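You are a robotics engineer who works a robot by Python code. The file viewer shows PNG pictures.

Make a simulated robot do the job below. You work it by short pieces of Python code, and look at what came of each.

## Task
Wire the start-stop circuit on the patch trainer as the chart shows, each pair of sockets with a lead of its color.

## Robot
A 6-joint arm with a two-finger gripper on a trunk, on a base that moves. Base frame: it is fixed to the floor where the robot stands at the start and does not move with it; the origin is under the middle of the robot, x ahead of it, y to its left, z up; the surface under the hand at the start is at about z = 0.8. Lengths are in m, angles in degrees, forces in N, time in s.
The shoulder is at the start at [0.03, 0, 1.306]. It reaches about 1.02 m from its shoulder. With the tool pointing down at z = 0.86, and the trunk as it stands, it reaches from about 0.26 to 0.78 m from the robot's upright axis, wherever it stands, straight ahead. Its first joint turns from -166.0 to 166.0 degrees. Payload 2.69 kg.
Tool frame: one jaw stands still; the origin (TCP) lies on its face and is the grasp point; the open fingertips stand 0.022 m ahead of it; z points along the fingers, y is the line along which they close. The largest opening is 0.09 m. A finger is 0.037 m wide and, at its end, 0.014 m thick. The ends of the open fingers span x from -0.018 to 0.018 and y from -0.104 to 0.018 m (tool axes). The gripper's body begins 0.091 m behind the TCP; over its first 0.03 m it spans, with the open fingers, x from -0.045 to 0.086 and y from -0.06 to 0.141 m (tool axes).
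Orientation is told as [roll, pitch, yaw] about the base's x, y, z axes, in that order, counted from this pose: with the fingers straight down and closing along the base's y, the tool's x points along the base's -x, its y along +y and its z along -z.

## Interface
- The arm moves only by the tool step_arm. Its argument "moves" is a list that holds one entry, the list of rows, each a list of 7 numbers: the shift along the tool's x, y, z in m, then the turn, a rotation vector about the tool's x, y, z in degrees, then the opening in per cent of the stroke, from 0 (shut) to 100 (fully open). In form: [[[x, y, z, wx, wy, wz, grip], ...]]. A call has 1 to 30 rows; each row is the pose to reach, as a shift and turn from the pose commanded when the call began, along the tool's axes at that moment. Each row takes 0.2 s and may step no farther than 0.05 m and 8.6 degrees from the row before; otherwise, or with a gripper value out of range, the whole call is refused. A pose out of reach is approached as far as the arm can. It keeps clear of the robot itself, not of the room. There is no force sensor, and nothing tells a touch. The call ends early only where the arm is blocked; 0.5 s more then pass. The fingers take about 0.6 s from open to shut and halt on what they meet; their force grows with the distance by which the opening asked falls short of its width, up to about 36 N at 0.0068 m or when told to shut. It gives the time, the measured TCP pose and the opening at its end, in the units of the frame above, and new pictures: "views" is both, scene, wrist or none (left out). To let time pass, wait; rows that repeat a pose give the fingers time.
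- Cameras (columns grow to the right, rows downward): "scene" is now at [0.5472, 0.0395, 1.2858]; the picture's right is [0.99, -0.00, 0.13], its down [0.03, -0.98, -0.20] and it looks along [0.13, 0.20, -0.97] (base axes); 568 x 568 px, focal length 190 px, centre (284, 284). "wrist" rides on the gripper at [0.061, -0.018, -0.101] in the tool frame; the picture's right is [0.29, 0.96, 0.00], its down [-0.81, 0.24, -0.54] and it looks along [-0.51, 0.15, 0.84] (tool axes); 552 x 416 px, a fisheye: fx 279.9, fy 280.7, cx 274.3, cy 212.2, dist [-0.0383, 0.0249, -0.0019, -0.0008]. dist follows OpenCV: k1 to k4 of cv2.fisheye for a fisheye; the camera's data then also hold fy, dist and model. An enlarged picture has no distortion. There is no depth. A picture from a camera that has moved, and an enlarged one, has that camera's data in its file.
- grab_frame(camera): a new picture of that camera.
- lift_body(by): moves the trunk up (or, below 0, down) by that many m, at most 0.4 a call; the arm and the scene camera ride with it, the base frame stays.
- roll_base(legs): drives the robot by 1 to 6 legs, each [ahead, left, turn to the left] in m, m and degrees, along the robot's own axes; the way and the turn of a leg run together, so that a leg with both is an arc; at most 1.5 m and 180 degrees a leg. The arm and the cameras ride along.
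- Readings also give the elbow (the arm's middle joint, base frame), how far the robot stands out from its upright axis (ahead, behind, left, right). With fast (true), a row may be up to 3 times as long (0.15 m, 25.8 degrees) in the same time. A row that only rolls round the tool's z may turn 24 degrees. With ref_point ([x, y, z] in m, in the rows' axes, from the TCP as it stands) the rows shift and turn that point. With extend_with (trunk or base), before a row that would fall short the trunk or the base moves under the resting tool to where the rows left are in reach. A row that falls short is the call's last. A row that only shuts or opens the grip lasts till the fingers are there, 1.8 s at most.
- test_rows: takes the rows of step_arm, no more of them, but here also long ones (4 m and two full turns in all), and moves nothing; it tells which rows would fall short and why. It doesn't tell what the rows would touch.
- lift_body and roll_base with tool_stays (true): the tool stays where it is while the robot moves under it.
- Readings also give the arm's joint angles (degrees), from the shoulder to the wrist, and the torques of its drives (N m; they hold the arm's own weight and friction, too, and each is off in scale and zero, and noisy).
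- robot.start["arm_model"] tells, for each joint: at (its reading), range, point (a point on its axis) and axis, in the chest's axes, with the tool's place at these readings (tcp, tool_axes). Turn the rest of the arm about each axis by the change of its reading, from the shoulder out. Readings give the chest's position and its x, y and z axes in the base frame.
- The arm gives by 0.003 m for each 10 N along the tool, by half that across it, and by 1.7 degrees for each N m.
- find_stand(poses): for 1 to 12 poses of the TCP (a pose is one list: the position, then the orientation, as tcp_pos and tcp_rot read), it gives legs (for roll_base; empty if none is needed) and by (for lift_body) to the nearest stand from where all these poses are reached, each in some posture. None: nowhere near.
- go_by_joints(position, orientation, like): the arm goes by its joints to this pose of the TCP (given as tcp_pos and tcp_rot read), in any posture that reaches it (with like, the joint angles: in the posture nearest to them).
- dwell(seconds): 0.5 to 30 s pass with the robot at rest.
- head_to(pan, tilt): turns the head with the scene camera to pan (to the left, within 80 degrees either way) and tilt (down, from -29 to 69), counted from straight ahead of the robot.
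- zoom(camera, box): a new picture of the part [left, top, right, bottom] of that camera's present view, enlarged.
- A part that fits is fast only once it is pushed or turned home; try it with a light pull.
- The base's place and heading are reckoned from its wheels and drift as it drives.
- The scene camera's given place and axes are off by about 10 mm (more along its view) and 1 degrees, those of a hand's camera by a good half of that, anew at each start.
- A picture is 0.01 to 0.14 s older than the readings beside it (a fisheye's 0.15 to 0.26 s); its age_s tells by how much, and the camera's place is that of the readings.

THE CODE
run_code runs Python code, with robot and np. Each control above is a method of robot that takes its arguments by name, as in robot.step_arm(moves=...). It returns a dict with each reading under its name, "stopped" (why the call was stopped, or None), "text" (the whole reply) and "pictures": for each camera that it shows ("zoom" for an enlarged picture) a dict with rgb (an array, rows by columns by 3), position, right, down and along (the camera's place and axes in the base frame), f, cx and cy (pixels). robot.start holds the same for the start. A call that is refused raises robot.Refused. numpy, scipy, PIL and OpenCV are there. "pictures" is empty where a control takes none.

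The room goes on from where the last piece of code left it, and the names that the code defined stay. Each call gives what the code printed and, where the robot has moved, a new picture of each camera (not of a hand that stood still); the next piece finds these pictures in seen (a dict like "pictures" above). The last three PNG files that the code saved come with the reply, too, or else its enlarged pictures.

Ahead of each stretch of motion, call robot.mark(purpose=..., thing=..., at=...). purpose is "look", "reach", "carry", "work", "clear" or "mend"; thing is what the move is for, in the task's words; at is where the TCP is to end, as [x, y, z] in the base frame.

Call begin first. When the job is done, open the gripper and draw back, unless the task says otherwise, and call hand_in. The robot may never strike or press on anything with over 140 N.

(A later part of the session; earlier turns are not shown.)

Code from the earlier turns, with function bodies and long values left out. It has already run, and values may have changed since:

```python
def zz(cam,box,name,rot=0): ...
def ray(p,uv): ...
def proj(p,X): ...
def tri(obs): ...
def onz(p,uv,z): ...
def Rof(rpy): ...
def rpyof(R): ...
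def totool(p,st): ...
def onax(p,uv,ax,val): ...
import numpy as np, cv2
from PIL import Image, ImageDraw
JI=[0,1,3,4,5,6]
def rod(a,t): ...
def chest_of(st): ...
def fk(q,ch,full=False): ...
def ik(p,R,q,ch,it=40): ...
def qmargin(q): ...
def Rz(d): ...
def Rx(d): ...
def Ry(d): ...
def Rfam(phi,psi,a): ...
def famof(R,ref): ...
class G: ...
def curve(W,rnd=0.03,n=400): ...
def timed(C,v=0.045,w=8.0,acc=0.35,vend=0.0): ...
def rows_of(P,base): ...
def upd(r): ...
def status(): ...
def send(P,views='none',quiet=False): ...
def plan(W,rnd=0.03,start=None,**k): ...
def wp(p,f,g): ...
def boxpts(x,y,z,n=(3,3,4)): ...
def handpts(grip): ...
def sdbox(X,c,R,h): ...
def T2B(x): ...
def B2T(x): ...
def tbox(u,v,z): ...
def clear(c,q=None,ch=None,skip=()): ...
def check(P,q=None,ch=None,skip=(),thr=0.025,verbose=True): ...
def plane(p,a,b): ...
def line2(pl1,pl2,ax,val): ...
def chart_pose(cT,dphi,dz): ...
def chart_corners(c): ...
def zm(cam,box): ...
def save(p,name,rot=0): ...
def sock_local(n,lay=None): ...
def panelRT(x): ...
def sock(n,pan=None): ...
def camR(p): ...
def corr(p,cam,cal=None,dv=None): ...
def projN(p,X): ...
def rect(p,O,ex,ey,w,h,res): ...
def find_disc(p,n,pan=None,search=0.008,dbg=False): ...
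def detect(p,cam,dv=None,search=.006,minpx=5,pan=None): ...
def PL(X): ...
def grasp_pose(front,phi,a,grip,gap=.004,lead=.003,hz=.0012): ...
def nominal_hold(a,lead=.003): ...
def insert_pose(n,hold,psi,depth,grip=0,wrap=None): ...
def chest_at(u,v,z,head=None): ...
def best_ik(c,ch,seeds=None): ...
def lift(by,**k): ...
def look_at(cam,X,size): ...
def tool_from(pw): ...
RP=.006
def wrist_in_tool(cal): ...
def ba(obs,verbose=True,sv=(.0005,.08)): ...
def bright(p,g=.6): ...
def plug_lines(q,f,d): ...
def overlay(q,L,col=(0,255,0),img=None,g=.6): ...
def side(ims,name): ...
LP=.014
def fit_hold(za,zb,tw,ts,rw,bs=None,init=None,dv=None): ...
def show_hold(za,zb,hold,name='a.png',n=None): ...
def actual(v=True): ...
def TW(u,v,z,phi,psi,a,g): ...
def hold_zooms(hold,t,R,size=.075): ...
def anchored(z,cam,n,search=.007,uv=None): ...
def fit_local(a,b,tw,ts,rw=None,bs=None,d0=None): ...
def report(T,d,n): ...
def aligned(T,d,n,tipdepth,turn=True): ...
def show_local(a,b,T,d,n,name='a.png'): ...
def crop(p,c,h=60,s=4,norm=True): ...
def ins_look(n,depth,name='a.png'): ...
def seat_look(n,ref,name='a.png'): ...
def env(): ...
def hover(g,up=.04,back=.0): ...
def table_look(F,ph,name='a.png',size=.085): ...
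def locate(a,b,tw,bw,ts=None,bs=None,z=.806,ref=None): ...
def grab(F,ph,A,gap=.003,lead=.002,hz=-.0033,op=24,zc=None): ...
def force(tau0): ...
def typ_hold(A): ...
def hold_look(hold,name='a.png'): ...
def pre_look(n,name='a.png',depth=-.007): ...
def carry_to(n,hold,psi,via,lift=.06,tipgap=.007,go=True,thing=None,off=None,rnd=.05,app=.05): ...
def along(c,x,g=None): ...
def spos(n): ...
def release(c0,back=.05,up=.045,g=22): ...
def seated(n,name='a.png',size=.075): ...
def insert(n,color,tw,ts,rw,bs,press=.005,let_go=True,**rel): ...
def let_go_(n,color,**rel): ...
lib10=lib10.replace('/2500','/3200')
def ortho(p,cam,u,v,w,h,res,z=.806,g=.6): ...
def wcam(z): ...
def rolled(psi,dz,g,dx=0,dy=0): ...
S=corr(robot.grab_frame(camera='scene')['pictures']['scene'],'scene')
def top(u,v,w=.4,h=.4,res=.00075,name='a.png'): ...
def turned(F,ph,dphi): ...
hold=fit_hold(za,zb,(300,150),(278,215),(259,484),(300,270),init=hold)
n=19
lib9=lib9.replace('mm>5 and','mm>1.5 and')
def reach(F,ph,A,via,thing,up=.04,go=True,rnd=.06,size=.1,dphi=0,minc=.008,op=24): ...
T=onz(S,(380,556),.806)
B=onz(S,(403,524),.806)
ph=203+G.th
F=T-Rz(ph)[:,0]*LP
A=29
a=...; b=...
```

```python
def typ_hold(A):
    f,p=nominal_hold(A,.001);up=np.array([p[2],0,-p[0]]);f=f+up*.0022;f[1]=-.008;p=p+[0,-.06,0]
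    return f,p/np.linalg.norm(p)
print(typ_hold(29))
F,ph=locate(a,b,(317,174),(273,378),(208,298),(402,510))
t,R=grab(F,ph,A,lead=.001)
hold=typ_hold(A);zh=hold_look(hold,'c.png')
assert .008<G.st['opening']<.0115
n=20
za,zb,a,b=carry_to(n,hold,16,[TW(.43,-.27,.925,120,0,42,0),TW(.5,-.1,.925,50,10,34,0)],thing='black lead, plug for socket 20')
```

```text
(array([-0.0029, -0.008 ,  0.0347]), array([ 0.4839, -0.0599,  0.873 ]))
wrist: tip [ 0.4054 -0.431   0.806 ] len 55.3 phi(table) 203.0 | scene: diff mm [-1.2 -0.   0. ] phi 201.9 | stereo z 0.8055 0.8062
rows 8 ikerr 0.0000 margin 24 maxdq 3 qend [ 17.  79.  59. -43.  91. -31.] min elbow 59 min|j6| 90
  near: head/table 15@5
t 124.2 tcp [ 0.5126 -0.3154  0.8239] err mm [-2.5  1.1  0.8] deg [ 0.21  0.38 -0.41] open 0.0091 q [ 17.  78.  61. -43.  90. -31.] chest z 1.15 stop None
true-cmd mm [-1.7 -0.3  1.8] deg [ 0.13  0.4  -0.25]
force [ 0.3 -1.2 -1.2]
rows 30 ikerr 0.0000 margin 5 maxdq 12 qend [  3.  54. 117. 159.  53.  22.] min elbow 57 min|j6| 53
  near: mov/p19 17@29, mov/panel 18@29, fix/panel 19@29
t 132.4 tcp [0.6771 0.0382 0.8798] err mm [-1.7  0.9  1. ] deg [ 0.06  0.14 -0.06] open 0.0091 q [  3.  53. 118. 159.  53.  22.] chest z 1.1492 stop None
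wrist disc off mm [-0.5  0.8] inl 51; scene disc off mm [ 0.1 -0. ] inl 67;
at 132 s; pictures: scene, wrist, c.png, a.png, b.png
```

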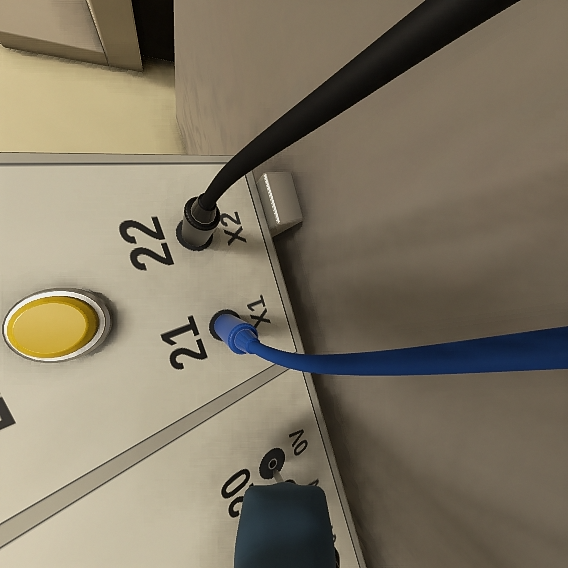

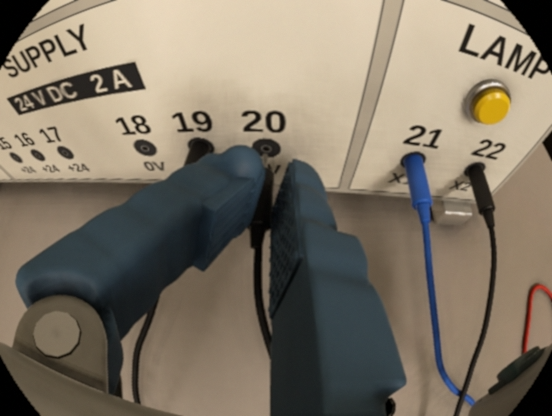

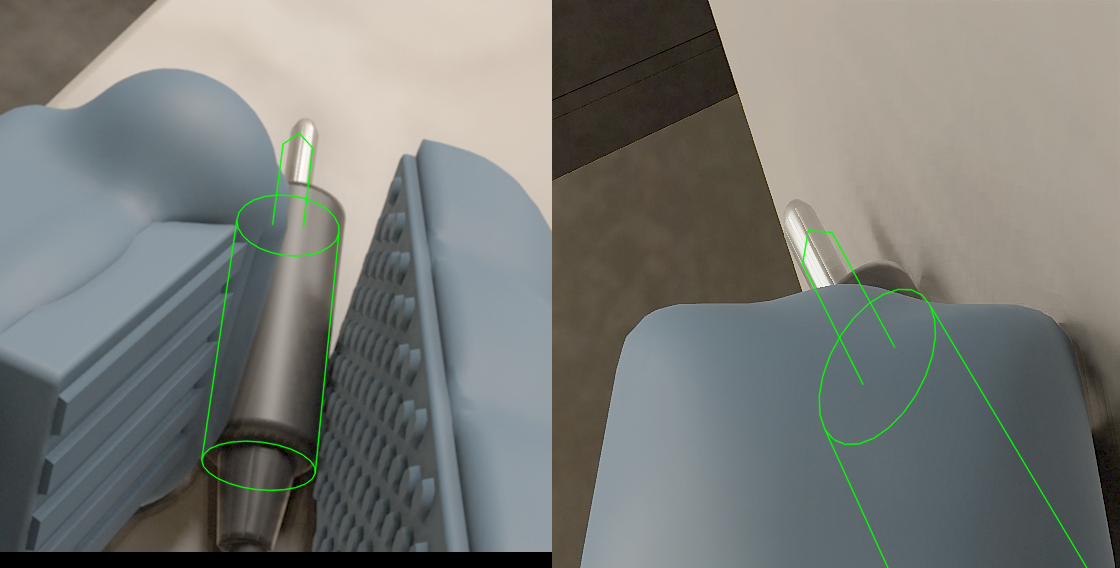

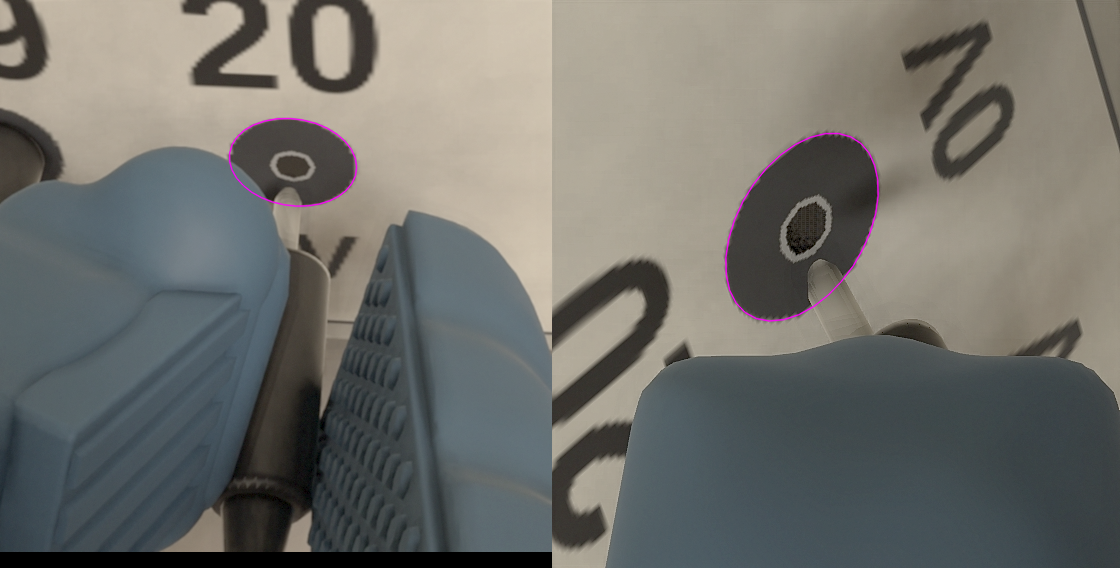

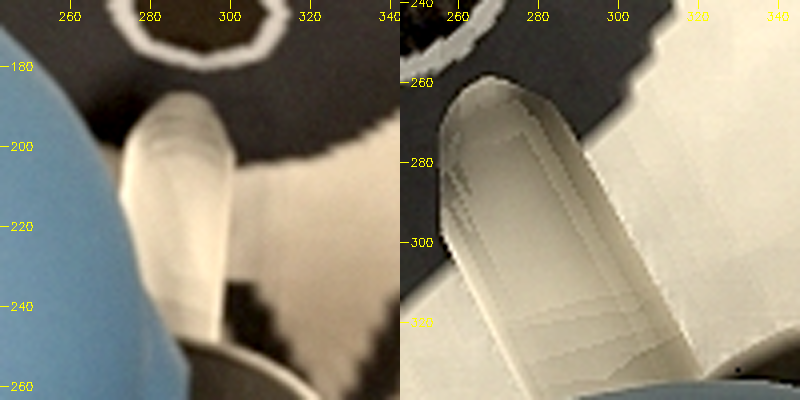

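```python
insert(20,'black',(289,189),(265,264),(263,500),(299,335),g=19)
```

```text
res [ 2.5 -1.7  0.3  2.4  0.3 -0.  -0.1 -2.   2.3]
tip: depth -4.7 left -0.4 up 0.7 mm; axis left 1.3 up -0.0 deg
fed: depth 5.2 force [ 5.3  0.1 -0. ] 0.0091
pressed: depth 14.7 force [12.5  0.  -1.7] 0.0089
pulled: depth 14.5 force [-4.3 -0.5  3.5]
t 137.9 tcp [0.6492 0.0173 0.9205] err mm [-2.7  1.5  0.6] deg [0.1  0.25 0.03] open 0.0171 q [  5.  46. 125. 157.  53.  22.] chest z 1.15 stop None
wrist disc off mm [-3.5  0.7] inl 36; scene disc off mm [0.1 0.1] inl 53;
at 138 s; pictures: scene, wrist, a.png
```

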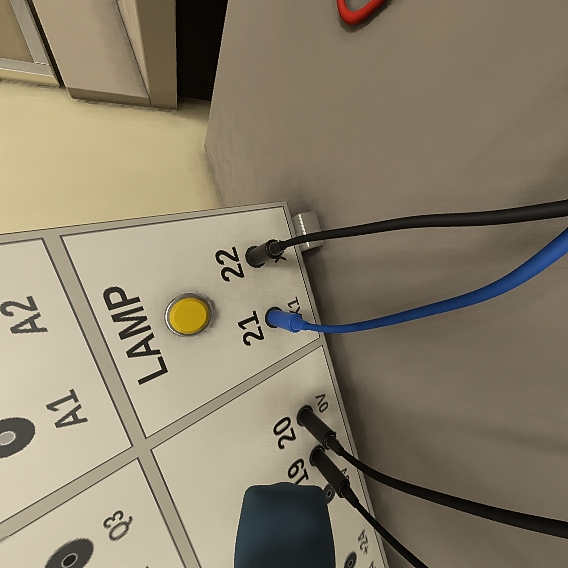

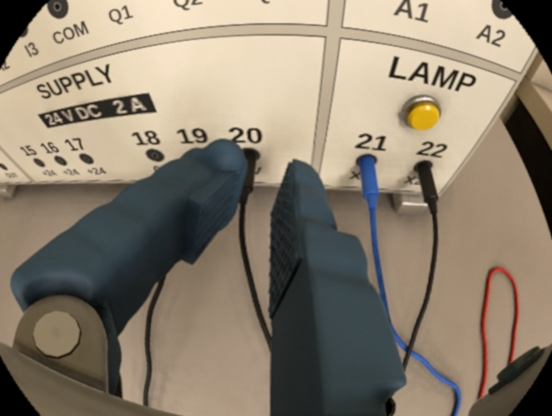

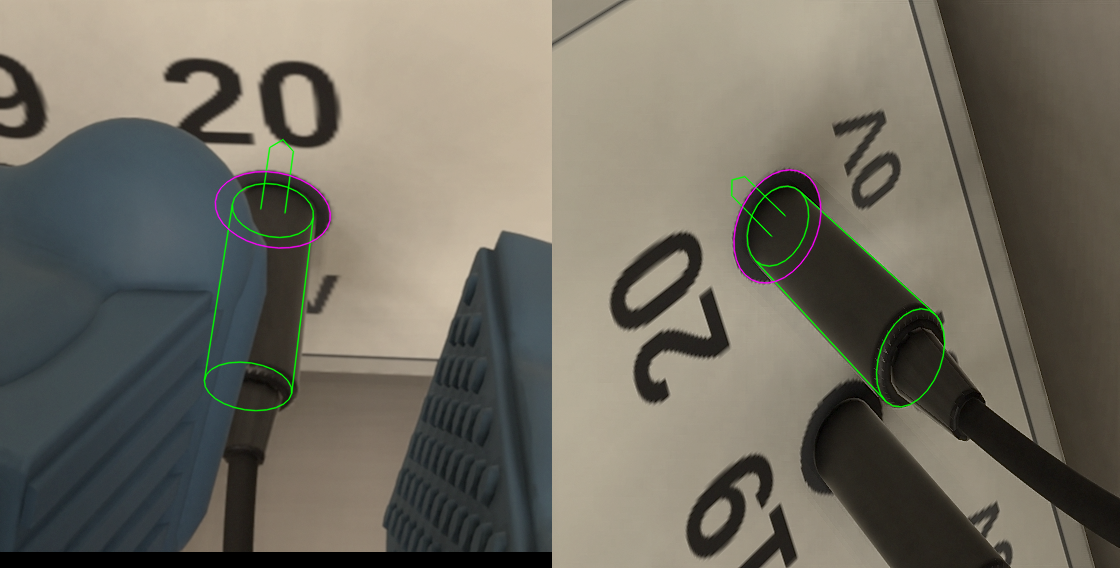

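```python
ph=164+G.th;F=T2B([.3349,-.1175,.806])-Rz(ph)[:,0]*LP;A=30
za,zb,a,b=reach(F,ph,A,[TW(.48,-.08,.95,55,8,36,22),TW(.38,-.09,.92,120,0,38,24)],'blue lead, plug for socket 9',up=.05,size=.13)
```

```text
rows 24 ikerr 0.0000 margin 11 maxdq 12 qend [ 6. 61. 93. -1. 86. -1.] min elbow 93 min|j6| 53
  near: 
rows 1 ikerr 0.0000 margin 32 maxdq 6 qend [ 6. 67. 89. -1. 83. -1.] min elbow 89 min|j6| 83
  near: head/table 17@0, body/table 30@0
t 143.0 tcp [ 0.392  -0.0463  0.8742] err mm [-2.8 -0.1  0.9] deg [ 0.32  0.27 -0.02] open 0.021 q [ 6. 60. 94. -1. 85. -1.] chest z 1.15 stop None
true-cmd mm [-2.5 -1.1  1.6] deg [ 0.35  0.24 -0.03]
at 143 s; pictures: scene, wrist, a.png
```

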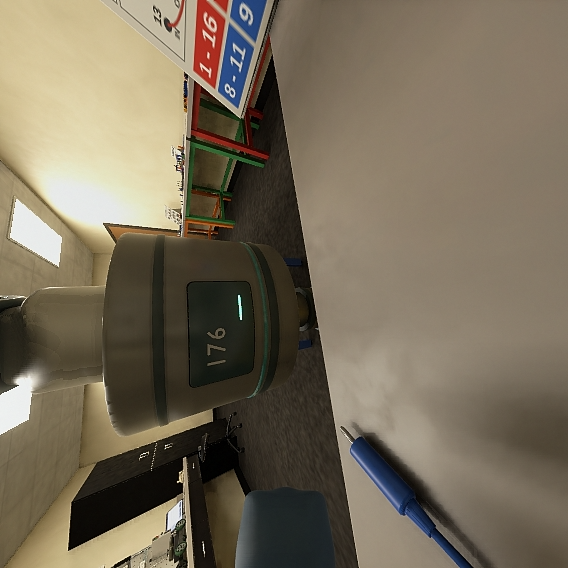

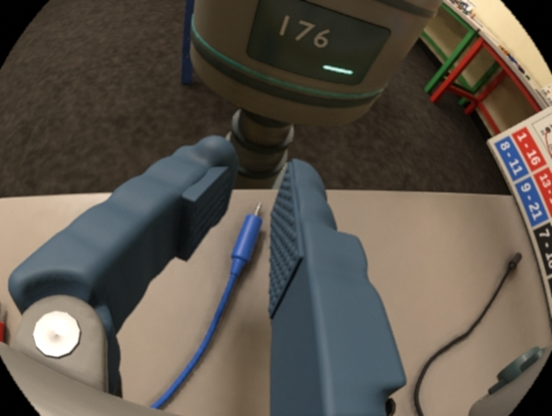

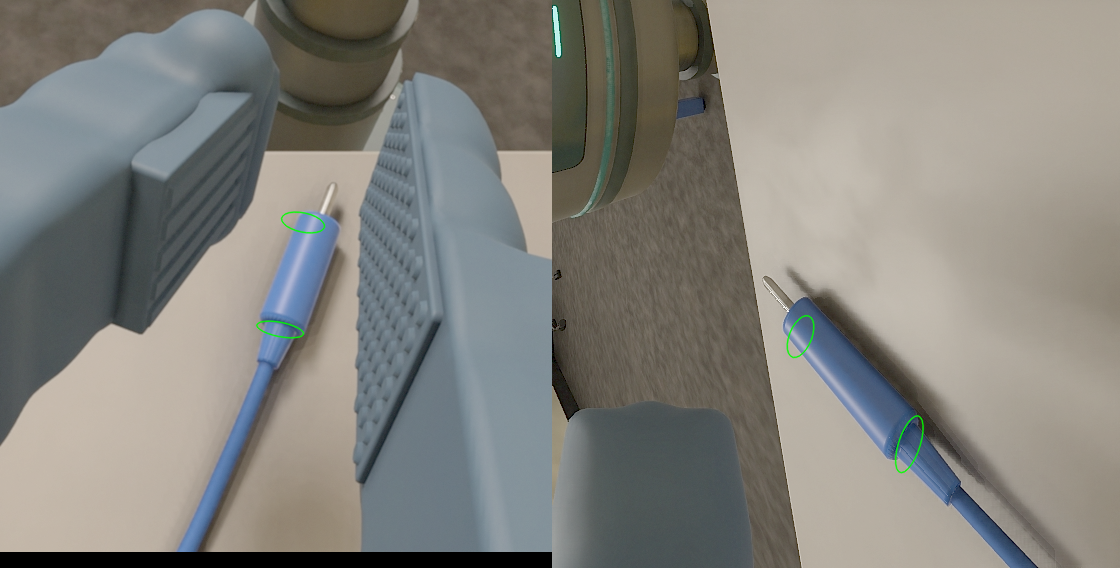

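```python
F,ph=locate(a,b,(334,184),(267,365),(214,277),(402,493))
t,R=grab(F,ph,A,lead=.000)
hold=typ_hold(A)
assert .008<G.st['opening']<.0115
n=9
za,zb,a,b=carry_to(n,hold,16,[TW(.42,-.05,.97,90,5,36,0)],thing='blue lead, plug for socket 9',lift=.05)
```

```text
wrist: tip [ 0.3364 -0.1111  0.806 ] len 55.5 phi(table) 156.0 | scene: diff mm [0.4 2.  0. ] phi 153.7 | stereo z 0.8043 0.8060
rows 8 ikerr 0.0000 margin 29 maxdq 2 qend [ 9. 67. 89.  3. 83.  1.] min elbow 89 min|j6| 83
  near: head/table 17@5
t 145.0 tcp [ 0.3928 -0.0456  0.8245] err mm [-3.7  0.9  1.2] deg [0.12 0.08 0.07] open 0.0093 q [ 9. 66. 91.  3. 82.  1.] chest z 1.15 stop None
true-cmd mm [-3.7  0.8  2.4] deg [0.1  0.03 0.06]
force [0.1 0.1 1.4]
rows 24 ikerr 0.0000 margin 9 maxdq 12 qend [  0.  34. 122. 155.  38.  30.] min elbow 90 min|j6| 38
  near: mov/panel 18@23, fix/panel 19@23
t 150.3 tcp [0.673  0.0572 1.023 ] err mm [-2.   0.3  2.1] deg [0.39 0.18 0.3 ] open 0.0 q [  0.  33. 123. 155.  38.  30.] chest z 1.1496 stop None
wrist disc off mm [-2.1 -1.3] inl 62; scene disc off mm [-0.2 -0.2] inl 72;
at 150 s; pictures: scene, wrist, a.png, b.png
```

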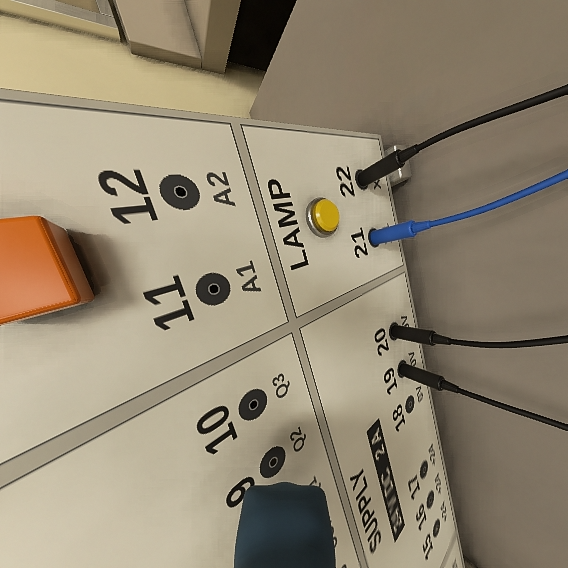

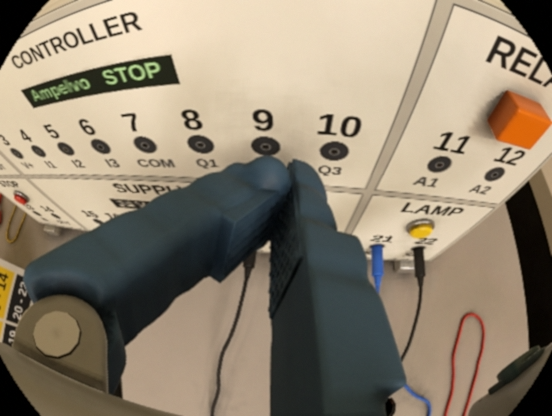

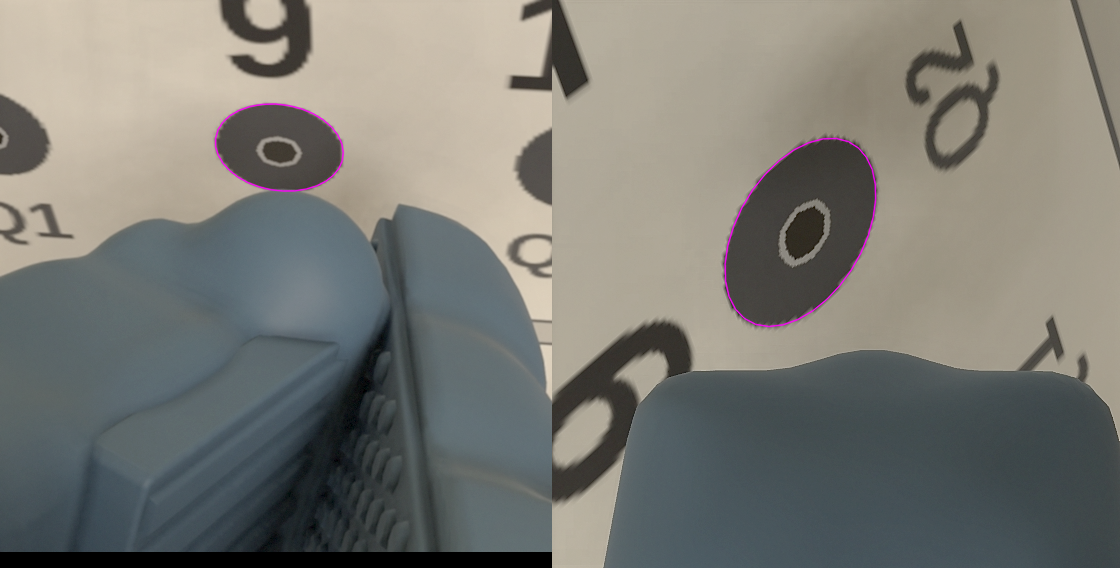

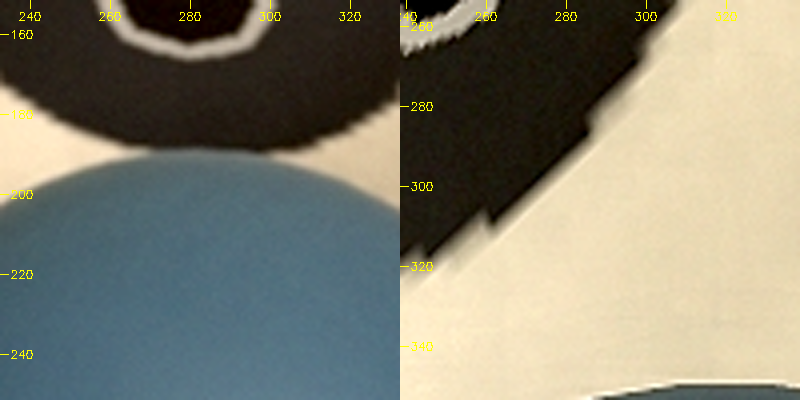

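```python
robot.mark(purpose='mend',thing='blue lead, slipped plug',at=[float(x) for x in G.p])
r=robot.head_to(pan=-75,tilt=15);upd(r)
Sh=r['pictures']['scene']
Image.fromarray(ortho(Sh,'scene',.5,-.1,.8,.5,.0009)).save('a.png')
```

```text
at 152 s; pictures: scene, wrist, a.png
```

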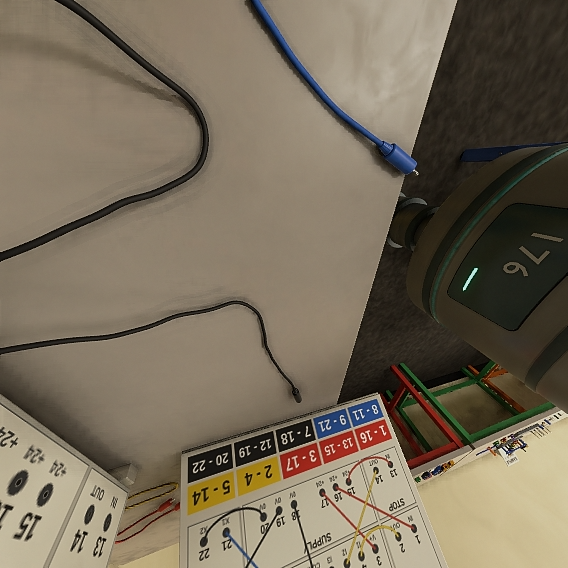

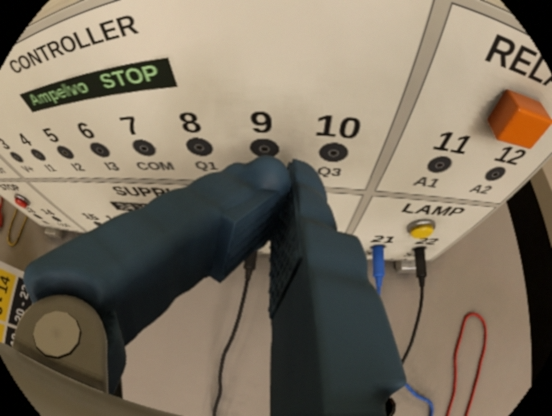

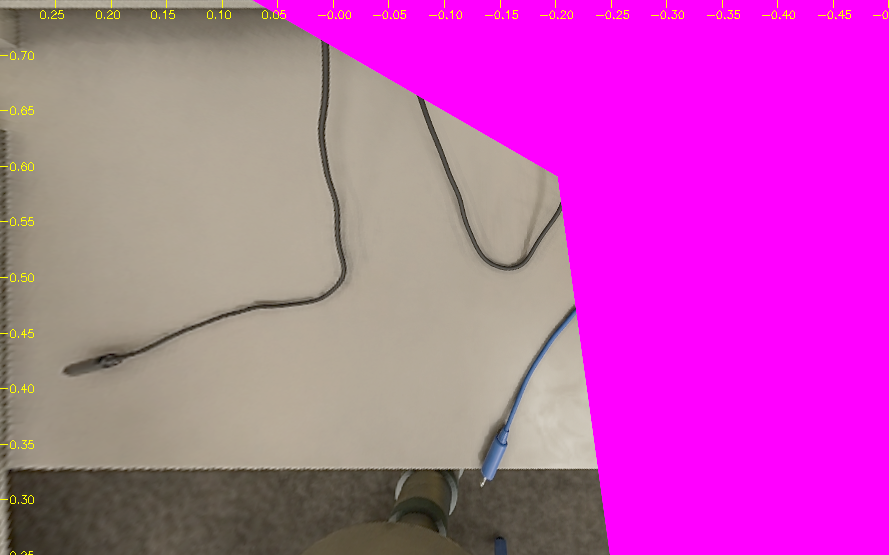

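```python
lib11=r'''
def grasp_pose(front,phi,a,grip,gap=.003,lead=.000,hz=-.005,psi=-7):
    R=Rfam(phi,psi,a);p=Rz(phi)[:,0];y0=-Rz(phi)[:,1]
    C2=R@np.array([.018,0,.022]);C1=R@np.array([-.018,0,.022])
    c1=np.array(front,float)+y0*(RP+gap-.009*np.tan(np.radians(psi)))-p*(lead+(C2-C1)@p);c1[2]=G.zt+hz
    return wp(c1-C1,(phi,psi,a),grip)
def turned(F,ph,dphi): return F-Rz(ph)[:,0]*.022+Rz(ph+dphi)[:,0]*.022,ph+dphi
def hover(g,up=.04,back=.0):
    h=g.copy();h[:3]+=np.array([0,0,up])-Rz(g[3])[:,0]*back;return h
def table_look(F,ph,name='a.png',size=.085):
    d=Rz(ph)[:,0];X=F-d*.012
    za=look_at('wrist',X,size);zb=look_at('scene',X,size)
    a=corr(za,'wrist');b=corr(zb,'scene')
    side([overlay(q,[plug_lines(q,F,d)[k] for k in(0,1)],g=.5) for q in(a,b)],name);return za,zb,a,b
def reach(F,ph,A,via,thing,up=.04,go=True,rnd=.06,size=.1,dphi=0,minc=.008,op=24,purpose='reach',psi=-7):
    g=grasp_pose(*turned(F,ph,dphi),A,op,psi=psi);h=hover(g,up=up+.002)
    P=plan(via+[h],rnd=rnd);Q,w,me,mm=check(P,thr=.03)
    Qg,wg,_,mg=check([g],q=Q[-1],thr=.03,skip=(('fix','table'),('mov','table')))
    if not go: print(np.round(Q[::4][:,JI]));return P,Q
    assert me<1e-3 and mm>2 and min(v[0] for v in w.values())>minc
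    robot.mark(purpose=purpose,thing=thing,at=[float(x) for x in g[:3]])
    send(P);actual();return table_look(F,ph,size=size)
def grab(F,ph,A,gap=.003,lead=.000,hz=None,op=24,psi=-7):
    hz=G.hz if hz is None else hz
    g=grasp_pose(F,ph,A,op,gap=gap,lead=lead,hz=hz,psi=psi);g[:2]-=G.off[:2]
    u=g.copy();u[2]+=.02;tau0=np.array(G.st['joint torques'])
    y0=-Rz(ph)[:,1];m=g.copy();m[2]+=.005;g[:3]-=y0*(gap-.0012)
    P=plan([u,m,g],rnd=.004,v=.016);check(P,skip=(('fix','table'),('mov','table')),thr=.012,verbose=False)
    send(P,quiet=True);Fz=force(tau0)[2];print('touch %.1f N'%Fz,end='; ');k=0
    while Fz>-2.5 and k<3:
        g[2]-=.0012;k+=1;send([g,g],quiet=True);Fz=force(tau0)[2];print('lower: %.1f N'%Fz,end='; ')
    c=g.copy();c[6]=0;send([c]);t,R=actual();print('force',np.round(force(tau0),1),'C1 z %.4f'%(t+R@[-.018,0,.022])[2],'reading %.4f'%(G.p+G.R@[-.018,0,.022])[2])
    return t,R
def typ_hold(A):
    f,p=nominal_hold(A,.001);up=np.array([p[2],0,-p[0]]);f=f+up*G.hup;f[1]=-.008;p=p+[0,-.06,0]
    return f,p/np.linalg.norm(p)
'''
open('/workdir/lib11.py','w').write(lib11);exec(lib11);G.hz=-.005;G.hup=.004
q=corr(Sh,'scene');T=onz(q,(417,175),.806);B=onz(q,(380,145),.806);ph=np.degrees(np.arctan2(*(T-B)[1::-1]))%360;print(B2T(T),ph-G.th)
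F=T-Rz(ph)[:,0]*LP;A=27
upd(robot.head_to(pan=0,tilt=3))
za,zb,a,b=reach(F,ph,A,[TW(.55,-.06,1.0,25,10,32,24),TW(.41,-.08,.94,100,0,36,24)],'blue lead, plug for socket 9',purpose='mend')
```

```text
[ 0.3126 -0.1323  0.806 ] 156.30800453115808
rows 23 ikerr 0.0000 margin 13 maxdq 11 qend [14. 63. 93.  2. 87. -7.] min elbow 93 min|j6| 39
  near: mov/panel 28@0, fix/panel 28@0
rows 1 ikerr 0.0000 margin 30 maxdq 5 qend [14. 68. 90.  2. 85. -7.] min elbow 90 min|j6| 85
  near: body/table 15@0, head/table 18@0
t 159.7 tcp [ 0.3724 -0.0712  0.8634] err mm [-2.   1.5  0.6] deg [-0.06  0.13 -0.04] open 0.0221 q [14. 62. 95.  2. 86. -7.] chest z 1.1498 stop None
true-cmd mm [-3.6  0.7  0.7] deg [-0.16  0.09 -0.06]
at 160 s; pictures: scene, wrist, a.png
```

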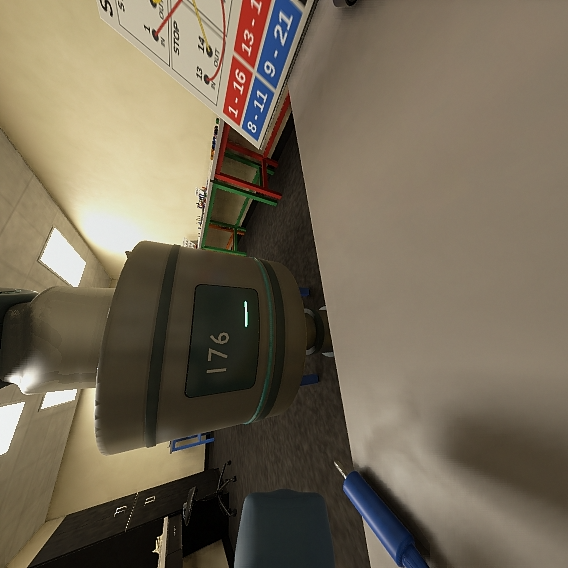

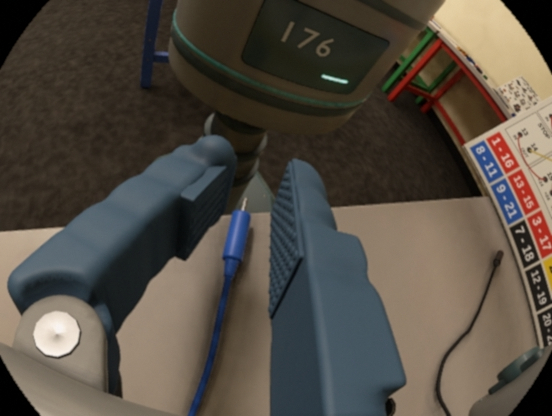

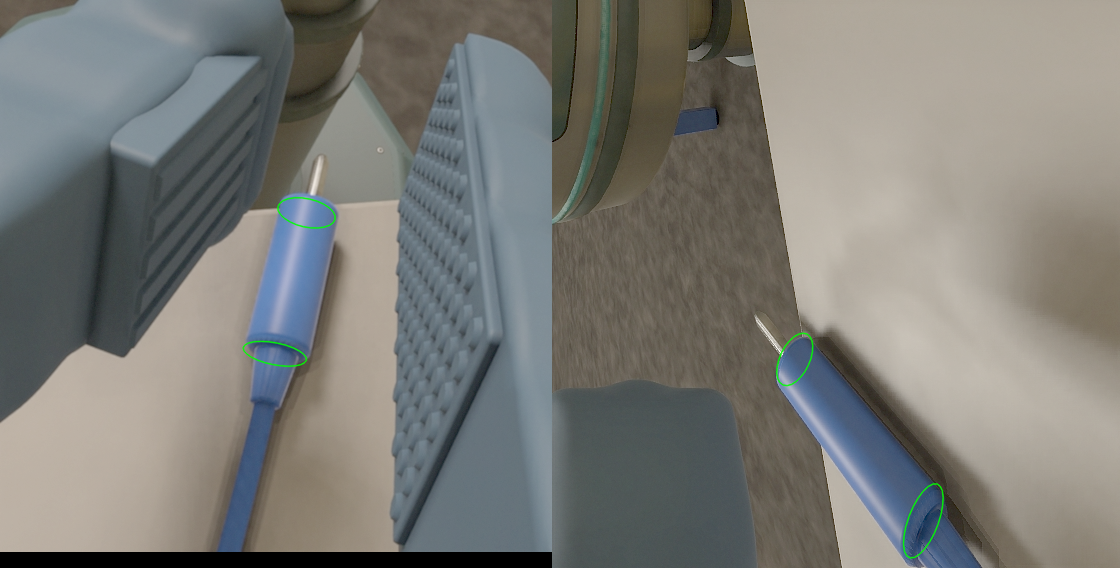

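```python
F,ph=locate(a,b,(321,156),(265,404))
t,R=grab(F,ph,A)
hold=typ_hold(A);za,zb=hold_look(hold)
```

```text
wrist: tip [ 0.3123 -0.1317  0.806 ] len 55.2 phi(table) 156.2
touch -10.7 N; t 161.9 tcp [ 0.3748 -0.0747  0.8231] err mm [-2.4 -0.1  2.3] deg [0.12 0.13 0.13] open 0.01 q [14. 68. 91.  2. 84. -7.] chest z 1.1488 stop None
true-cmd mm [-3.6  0.1  1.9] deg [0.02 0.18 0.23]
force [ 0.4  1.6 -5.6] C1 z 0.7970 reading 0.7973
at 162 s; pictures: scene, wrist, a.png
```

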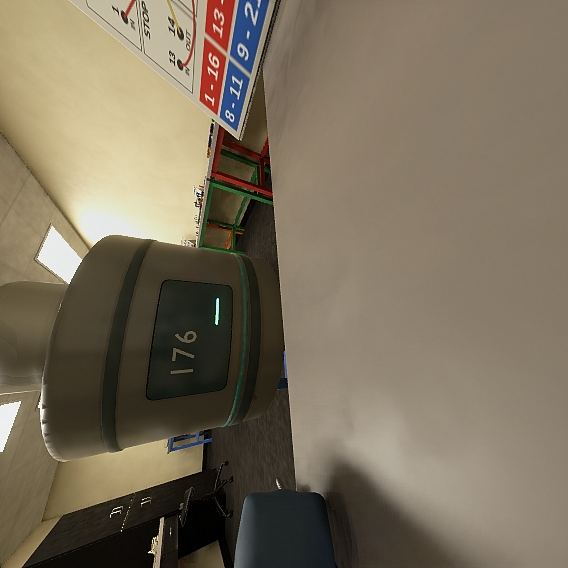

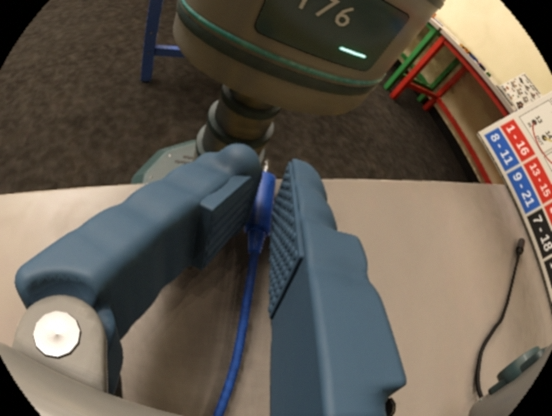

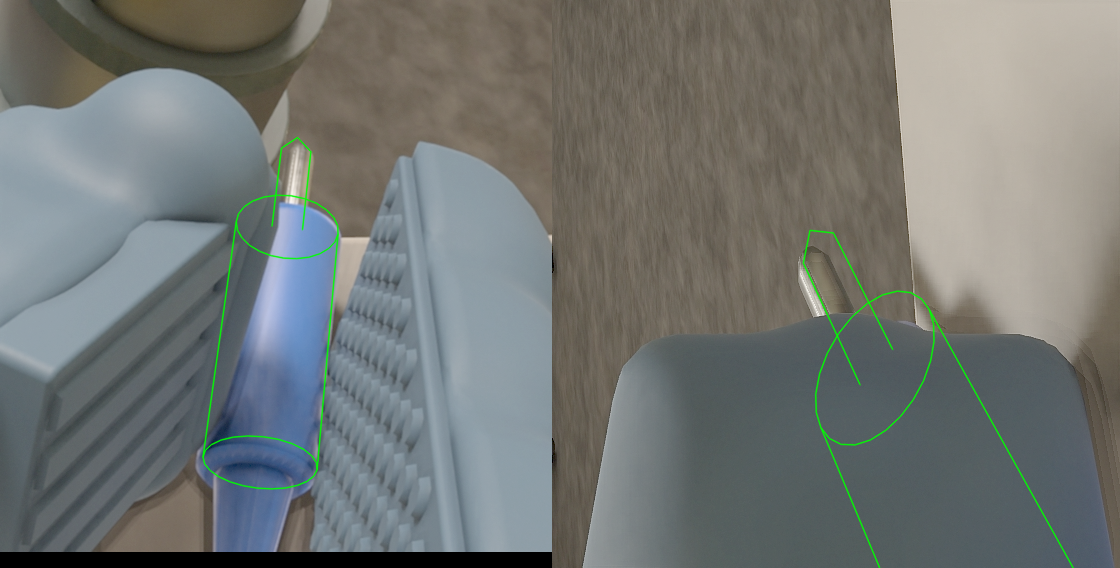

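```python
G.hz=-.004
hold=fit_hold(za,zb,(297,143),(258,252),(255,472),(283,312),init=hold)
print('lead',hold[0]@hold[1]-np.array([.018,0,.022])@hold[1])
n=9
za,zb,a,b=carry_to(n,hold,16,[TW(.43,-.07,.96,90,5,34,0)],thing='blue lead, plug for socket 9',lift=.05)
```

```text
hold f mm [-2.1 -8.2 31.2] alpha 26.1 yaw -2.7 res [-0.2  0.7 -1.   0.3  0.  -0.4  0.7]
lead -0.00017117061189181673
rows 24 ikerr 0.0000 margin 5 maxdq 13 qend [  0.  36. 123. 159.  44.  26.] min elbow 91 min|j6| 44
  near: mov/panel 16@23, fix/panel 17@23
t 167.1 tcp [0.6732 0.0578 1.0169] err mm [-3.7  0.1 -0.1] deg [0.01 0.24 0.29] open 0.01 q [  0.  35. 124. 158.  44.  26.] chest z 1.1498 stop None
wrist disc off mm [ 0.  -1.8] inl 65; scene disc off mm [-0.  -0.2] inl 70;
at 167 s; pictures: scene, wrist, a.png, b.png
```

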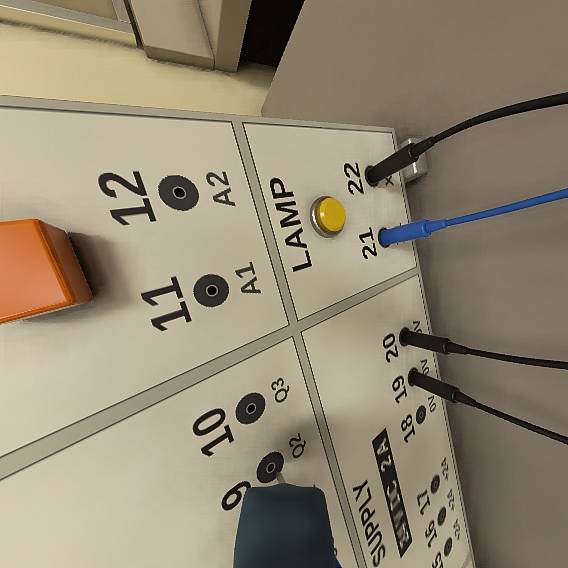

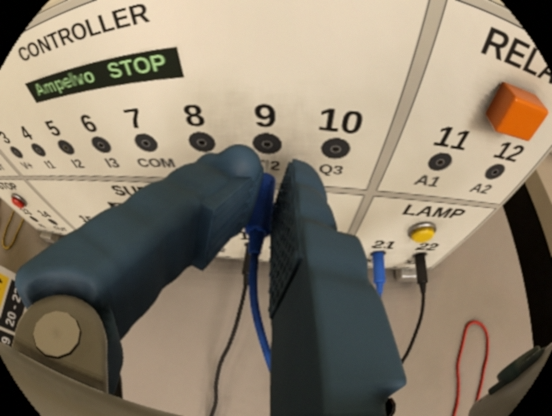

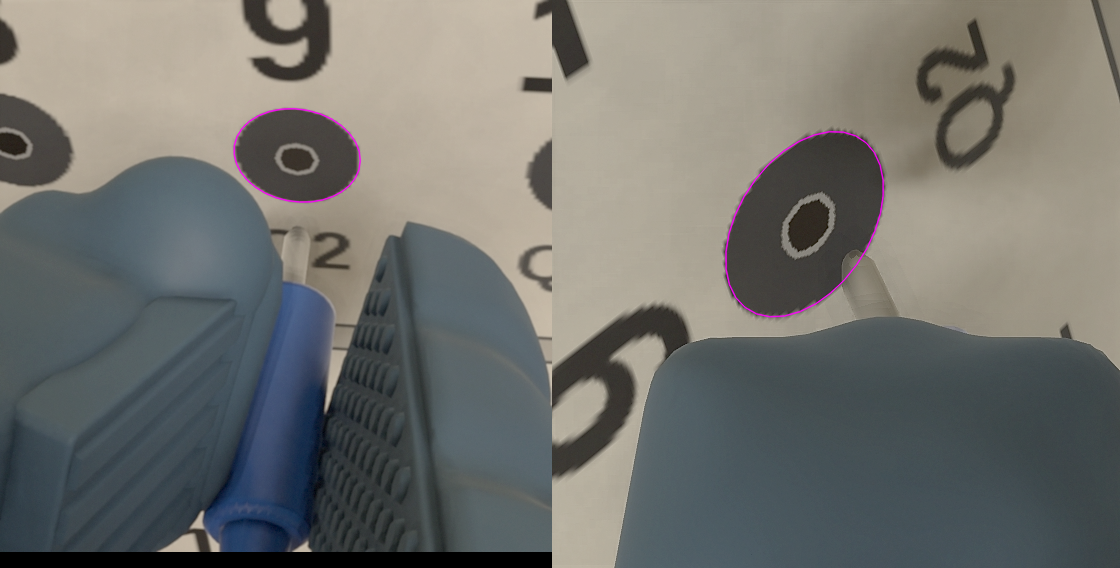

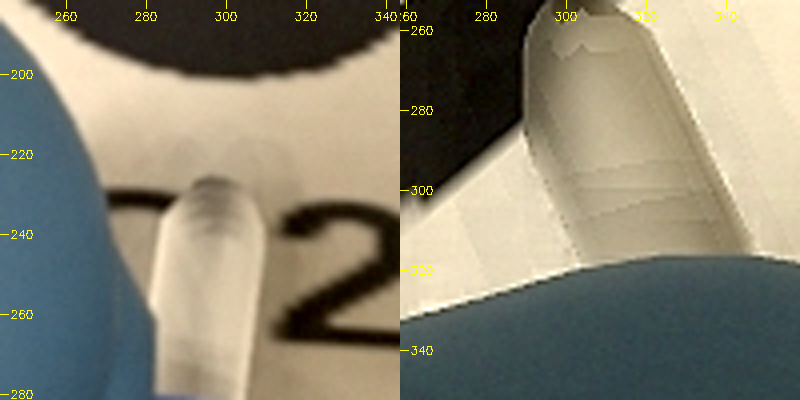

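```python
lib10=lib10.replace("np.hypot(e[1],e[2])>.004","np.hypot(e[1],e[2])>.006").replace("for x in(x1,-.002,0,.0035,.007)]","for x in([x1,-.0025,-.0015] if np.hypot(e[1],e[2])>.0025 else [x1,-.002])+[0,.0035,.007]]")
open('/workdir/lib10.py','w').write(lib10);exec(lib10)
insert(9,'blue',(297,228),(301,255),(256,526),(326,316))
```

```text
res [  9.3 -10.8   4.8   6.8  -0.5   0.3   0.2  -3.5   5.8]
tip: depth -8.3 left -2.0 up -2.5 mm; axis left -1.9 up 1.2 deg
fed: depth 6.2 force [ 9.5 -0.4 -1.7] 0.0096
pressed: depth 13.7 force [22.6 -1.7  0. ] 0.0096
pulled: depth 12.9 force [-2.4  0.1  5. ]
t 172.7 tcp [0.6474 0.0388 1.0619] err mm [-3.   1.4 -0.5] deg [-0.   -0.04  0.04] open 0.0196 q [  4.  27. 128. 151.  41.  31.] chest z 1.1507 stop None
wrist disc off mm [-1.2  1.3] inl 37; scene disc off mm [-0.3  0.1] inl 38;
at 173 s; pictures: scene, wrist, a.png
```

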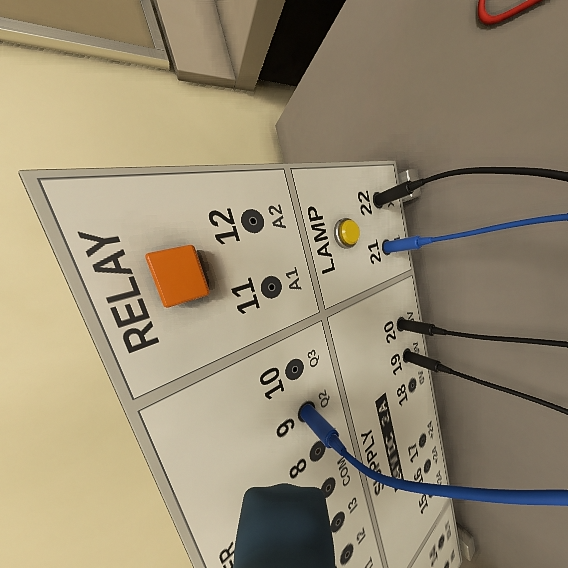

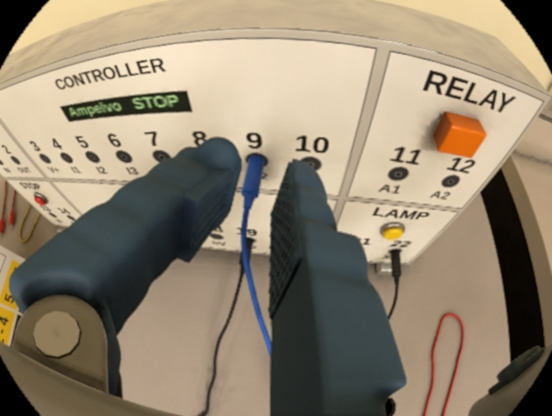

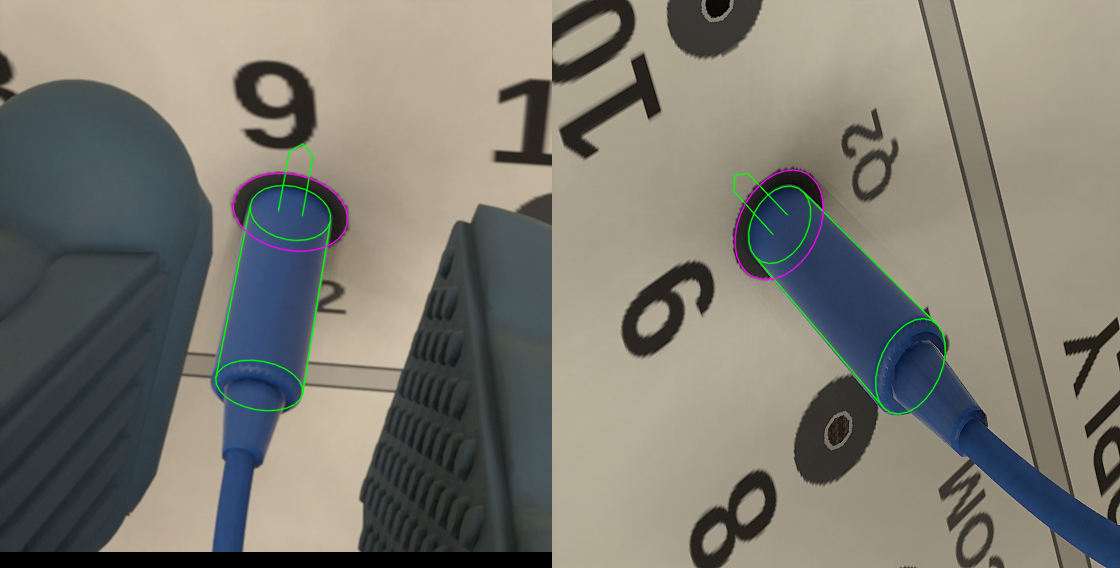

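```python
lib9=lib9.replace("    t,R=actual(False);Rp=panelRT(G.pan)[0];Te=sock(n)+Rp[:,0]*depth","    time.sleep(.6);G.fr_t=None\n    t,R=actual(False);Rp=panelRT(G.pan)[0];Te=sock(n)+Rp[:,0]*depth");open('/workdir/lib9.py','w').write(lib9);exec(lib9)
T=onz(S,(337,464),.806);B=onz(S,(371,452),.806);ph=np.degrees(np.arctan2(*(T-B)[1::-1]))%360;print(B2T(T),ph-G.th)
ph=173+G.th;F=T-Rz(ph)[:,0]*LP;A=29
via=[TW(.47,-.12,1.05,45,8,36,24),TW(.38,-.27,.95,125,0,42,24),TW(.41,-.325,.90,170,-5,34,24)]
P,Q=reach(F,ph,A,via,'',go=False)
```

```text
[ 0.4062 -0.3067  0.806 ] 170.31247616625978
rows 25 ikerr 0.0000 margin 7 maxdq 15 qend [ 18.  78.  54. -16. 108. -22.] min elbow 54 min|j6| 41
  near: head/p22 17@24
rows 1 ikerr 0.0000 margin 8 maxdq 5 qend [ 18.  83.  49. -16. 107. -22.] min elbow 49 min|j6| 107
  near: head/p22 -12@0, head/p21 11@0, body/table 19@0, head/table 23@0
[[  5.  27. 128. 145.  41.  33.]
 [ 22.  25. 129.  93.  52.  44.]
 [ 31.  31. 119.  57.  66.  40.]
 [ 33.  43. 101.  32.  80.  28.]
 [ 31.  52.  88.  11.  88.  10.]
 [ 25.  63.  73.  -6.  97.  -9.]
 [ 18.  78.  54. -16. 108. -22.]]
at 173 s; pictures: none, as the robot has not moved
```

```python
ph=170.5+G.th;F=T-Rz(ph)[:,0]*LP;A=31
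za,zb,a,b=reach(F,ph,A,via,'red lead, first plug',dphi=4,psi=-10)
```

```text
rows 26 ikerr 0.0000 margin 9 maxdq 14 qend [ 18.  77.  55. -16. 106. -25.] min elbow 55 min|j6| 41
  near: head/p22 28@25
rows 1 ikerr 0.0000 margin 10 maxdq 5 qend [ 18.  82.  50. -16. 105. -25.] min elbow 50 min|j6| 105
  near: head/p22 -2@0, body/table 19@0, head/p21 21@0
t 178.9 tcp [ 0.4967 -0.2159  0.8645] err mm [-2.1  0.2  1.1] deg [ 0.08 -0.05 -0.1 ] open 0.0219 q [ 18.  75.  58. -15. 104. -25.] chest z 1.1492 stop None
true-cmd mm [-2.5 -0.1  1.5] deg [ 0.2  -0.04 -0.12]
at 179 s; pictures: scene, wrist, a.png
```

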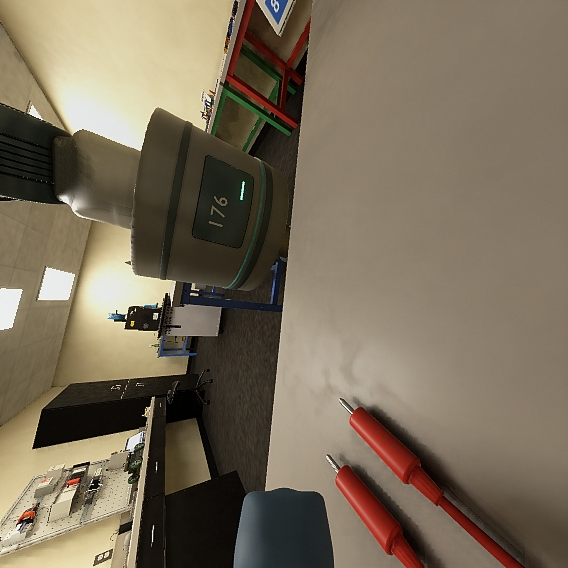

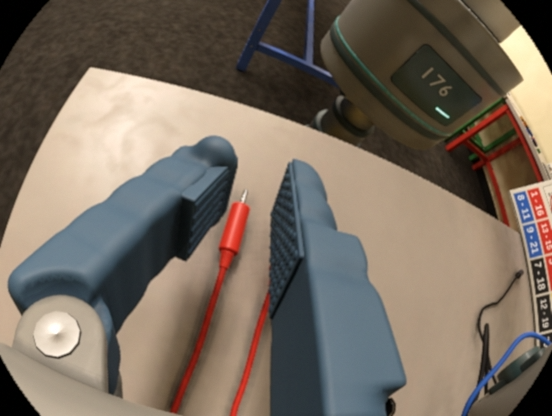

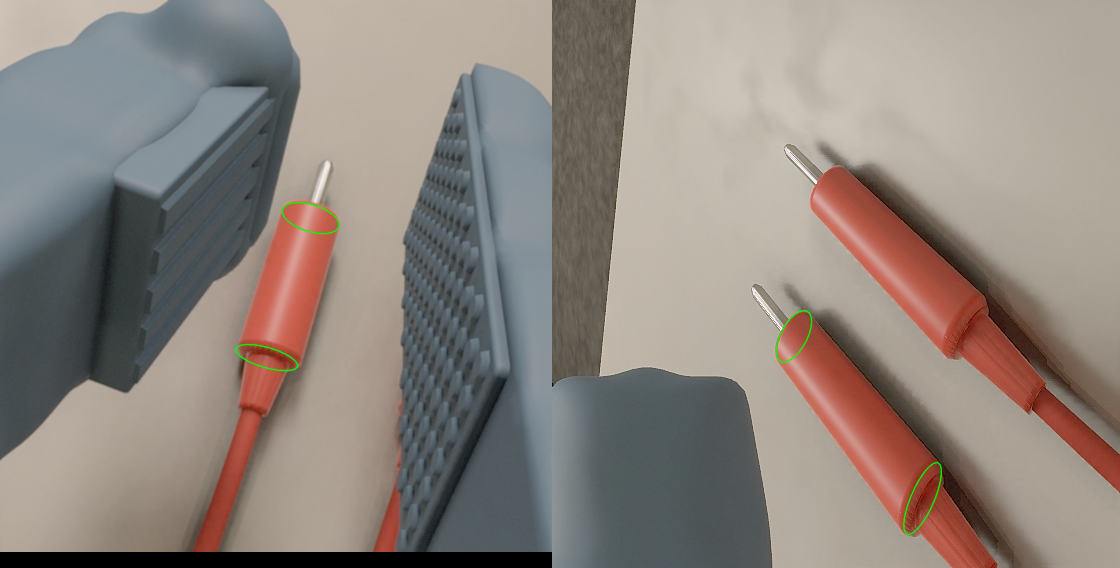

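```python
z=zm('wrist',[410,280,552,416]);Image.fromarray(bright(z,.6)).save('b.png')
```

```text
at 179 s; pictures: b.png
```

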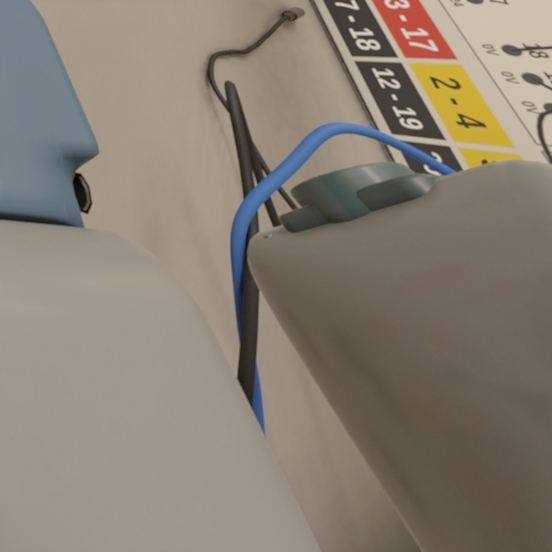

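```python
F,ph=locate(a,b,(328,162),(254,411))
t,R=grab(*turned(F,ph,3),A,psi=-10,lead=.0005)
hold=typ_hold(A);za,zb=hold_look(hold)
def rewrap(s,ref): 
    s=s.copy();s[3]=ref+(s[3]-ref+180)%360-180;return s
lib9=lib9.replace("    off=np.array([-.0028","    ref=via[-1][3] if via else G.cmd[3];s[3]=ref+(s[3]-ref+180)%360-180;s2[3]=s[3]\n    off=np.array([-.0028");open('/workdir/lib9.py','w').write(lib9);exec(lib9)
via=[TW(.39,-.31,.95,215,-5,40,0),TW(.38,-.08,1.09,275,0,40,0),TW(.43,.17,1.16,305,0,36,0),TW(.57,.16,1.02,350,0,31,0)]
P,Q=carry_to(15,hold,-6,via,go=False);print(np.round(Q[::4][:,JI]))
```

```text
wrist: tip [ 0.4061 -0.3066  0.806 ] len 55.4 phi(table) 171.3
touch -8.1 N; t 181.3 tcp [ 0.5009 -0.2173  0.824 ] err mm [-0.9 -0.1  1.6] deg [-0.28  0.13  0.02] open 0.0099 q [ 18.  81.  52. -16. 104. -24.] chest z 1.1498 stop None
true-cmd mm [-0.8 -0.3  2. ] deg [-0.25  0.11 -0.09]
force [-0.1  1.5 -2.6] C1 z 0.7980 reading 0.7977
rows 31 ikerr 0.0000 margin 10 maxdq 17 qend [ -34.   54.  112. -145.   48.  -16.] min elbow 52 min|j6| 47
  near: head/p22 6@0, mov/panel 18@30, fix/panel 19@30
[[  18.   80.   52.  -16.  105.  -25.]
 [  13.   57.   86.  -31.   85.  -31.]
 [   1.   37.  114.  -46.   68.  -32.]
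 [ -20.   19.  132.  -55.   63.  -33.]
 [ -45.   11.  131.  -54.   69.  -39.]
 [ -58.   17.  122.  -62.   67.  -45.]
 [ -46.   27.  131. -113.   47.  -25.]
 [ -36.   50.  118. -144.   50.  -14.]]
at 181 s; pictures: scene, wrist, a.png
```

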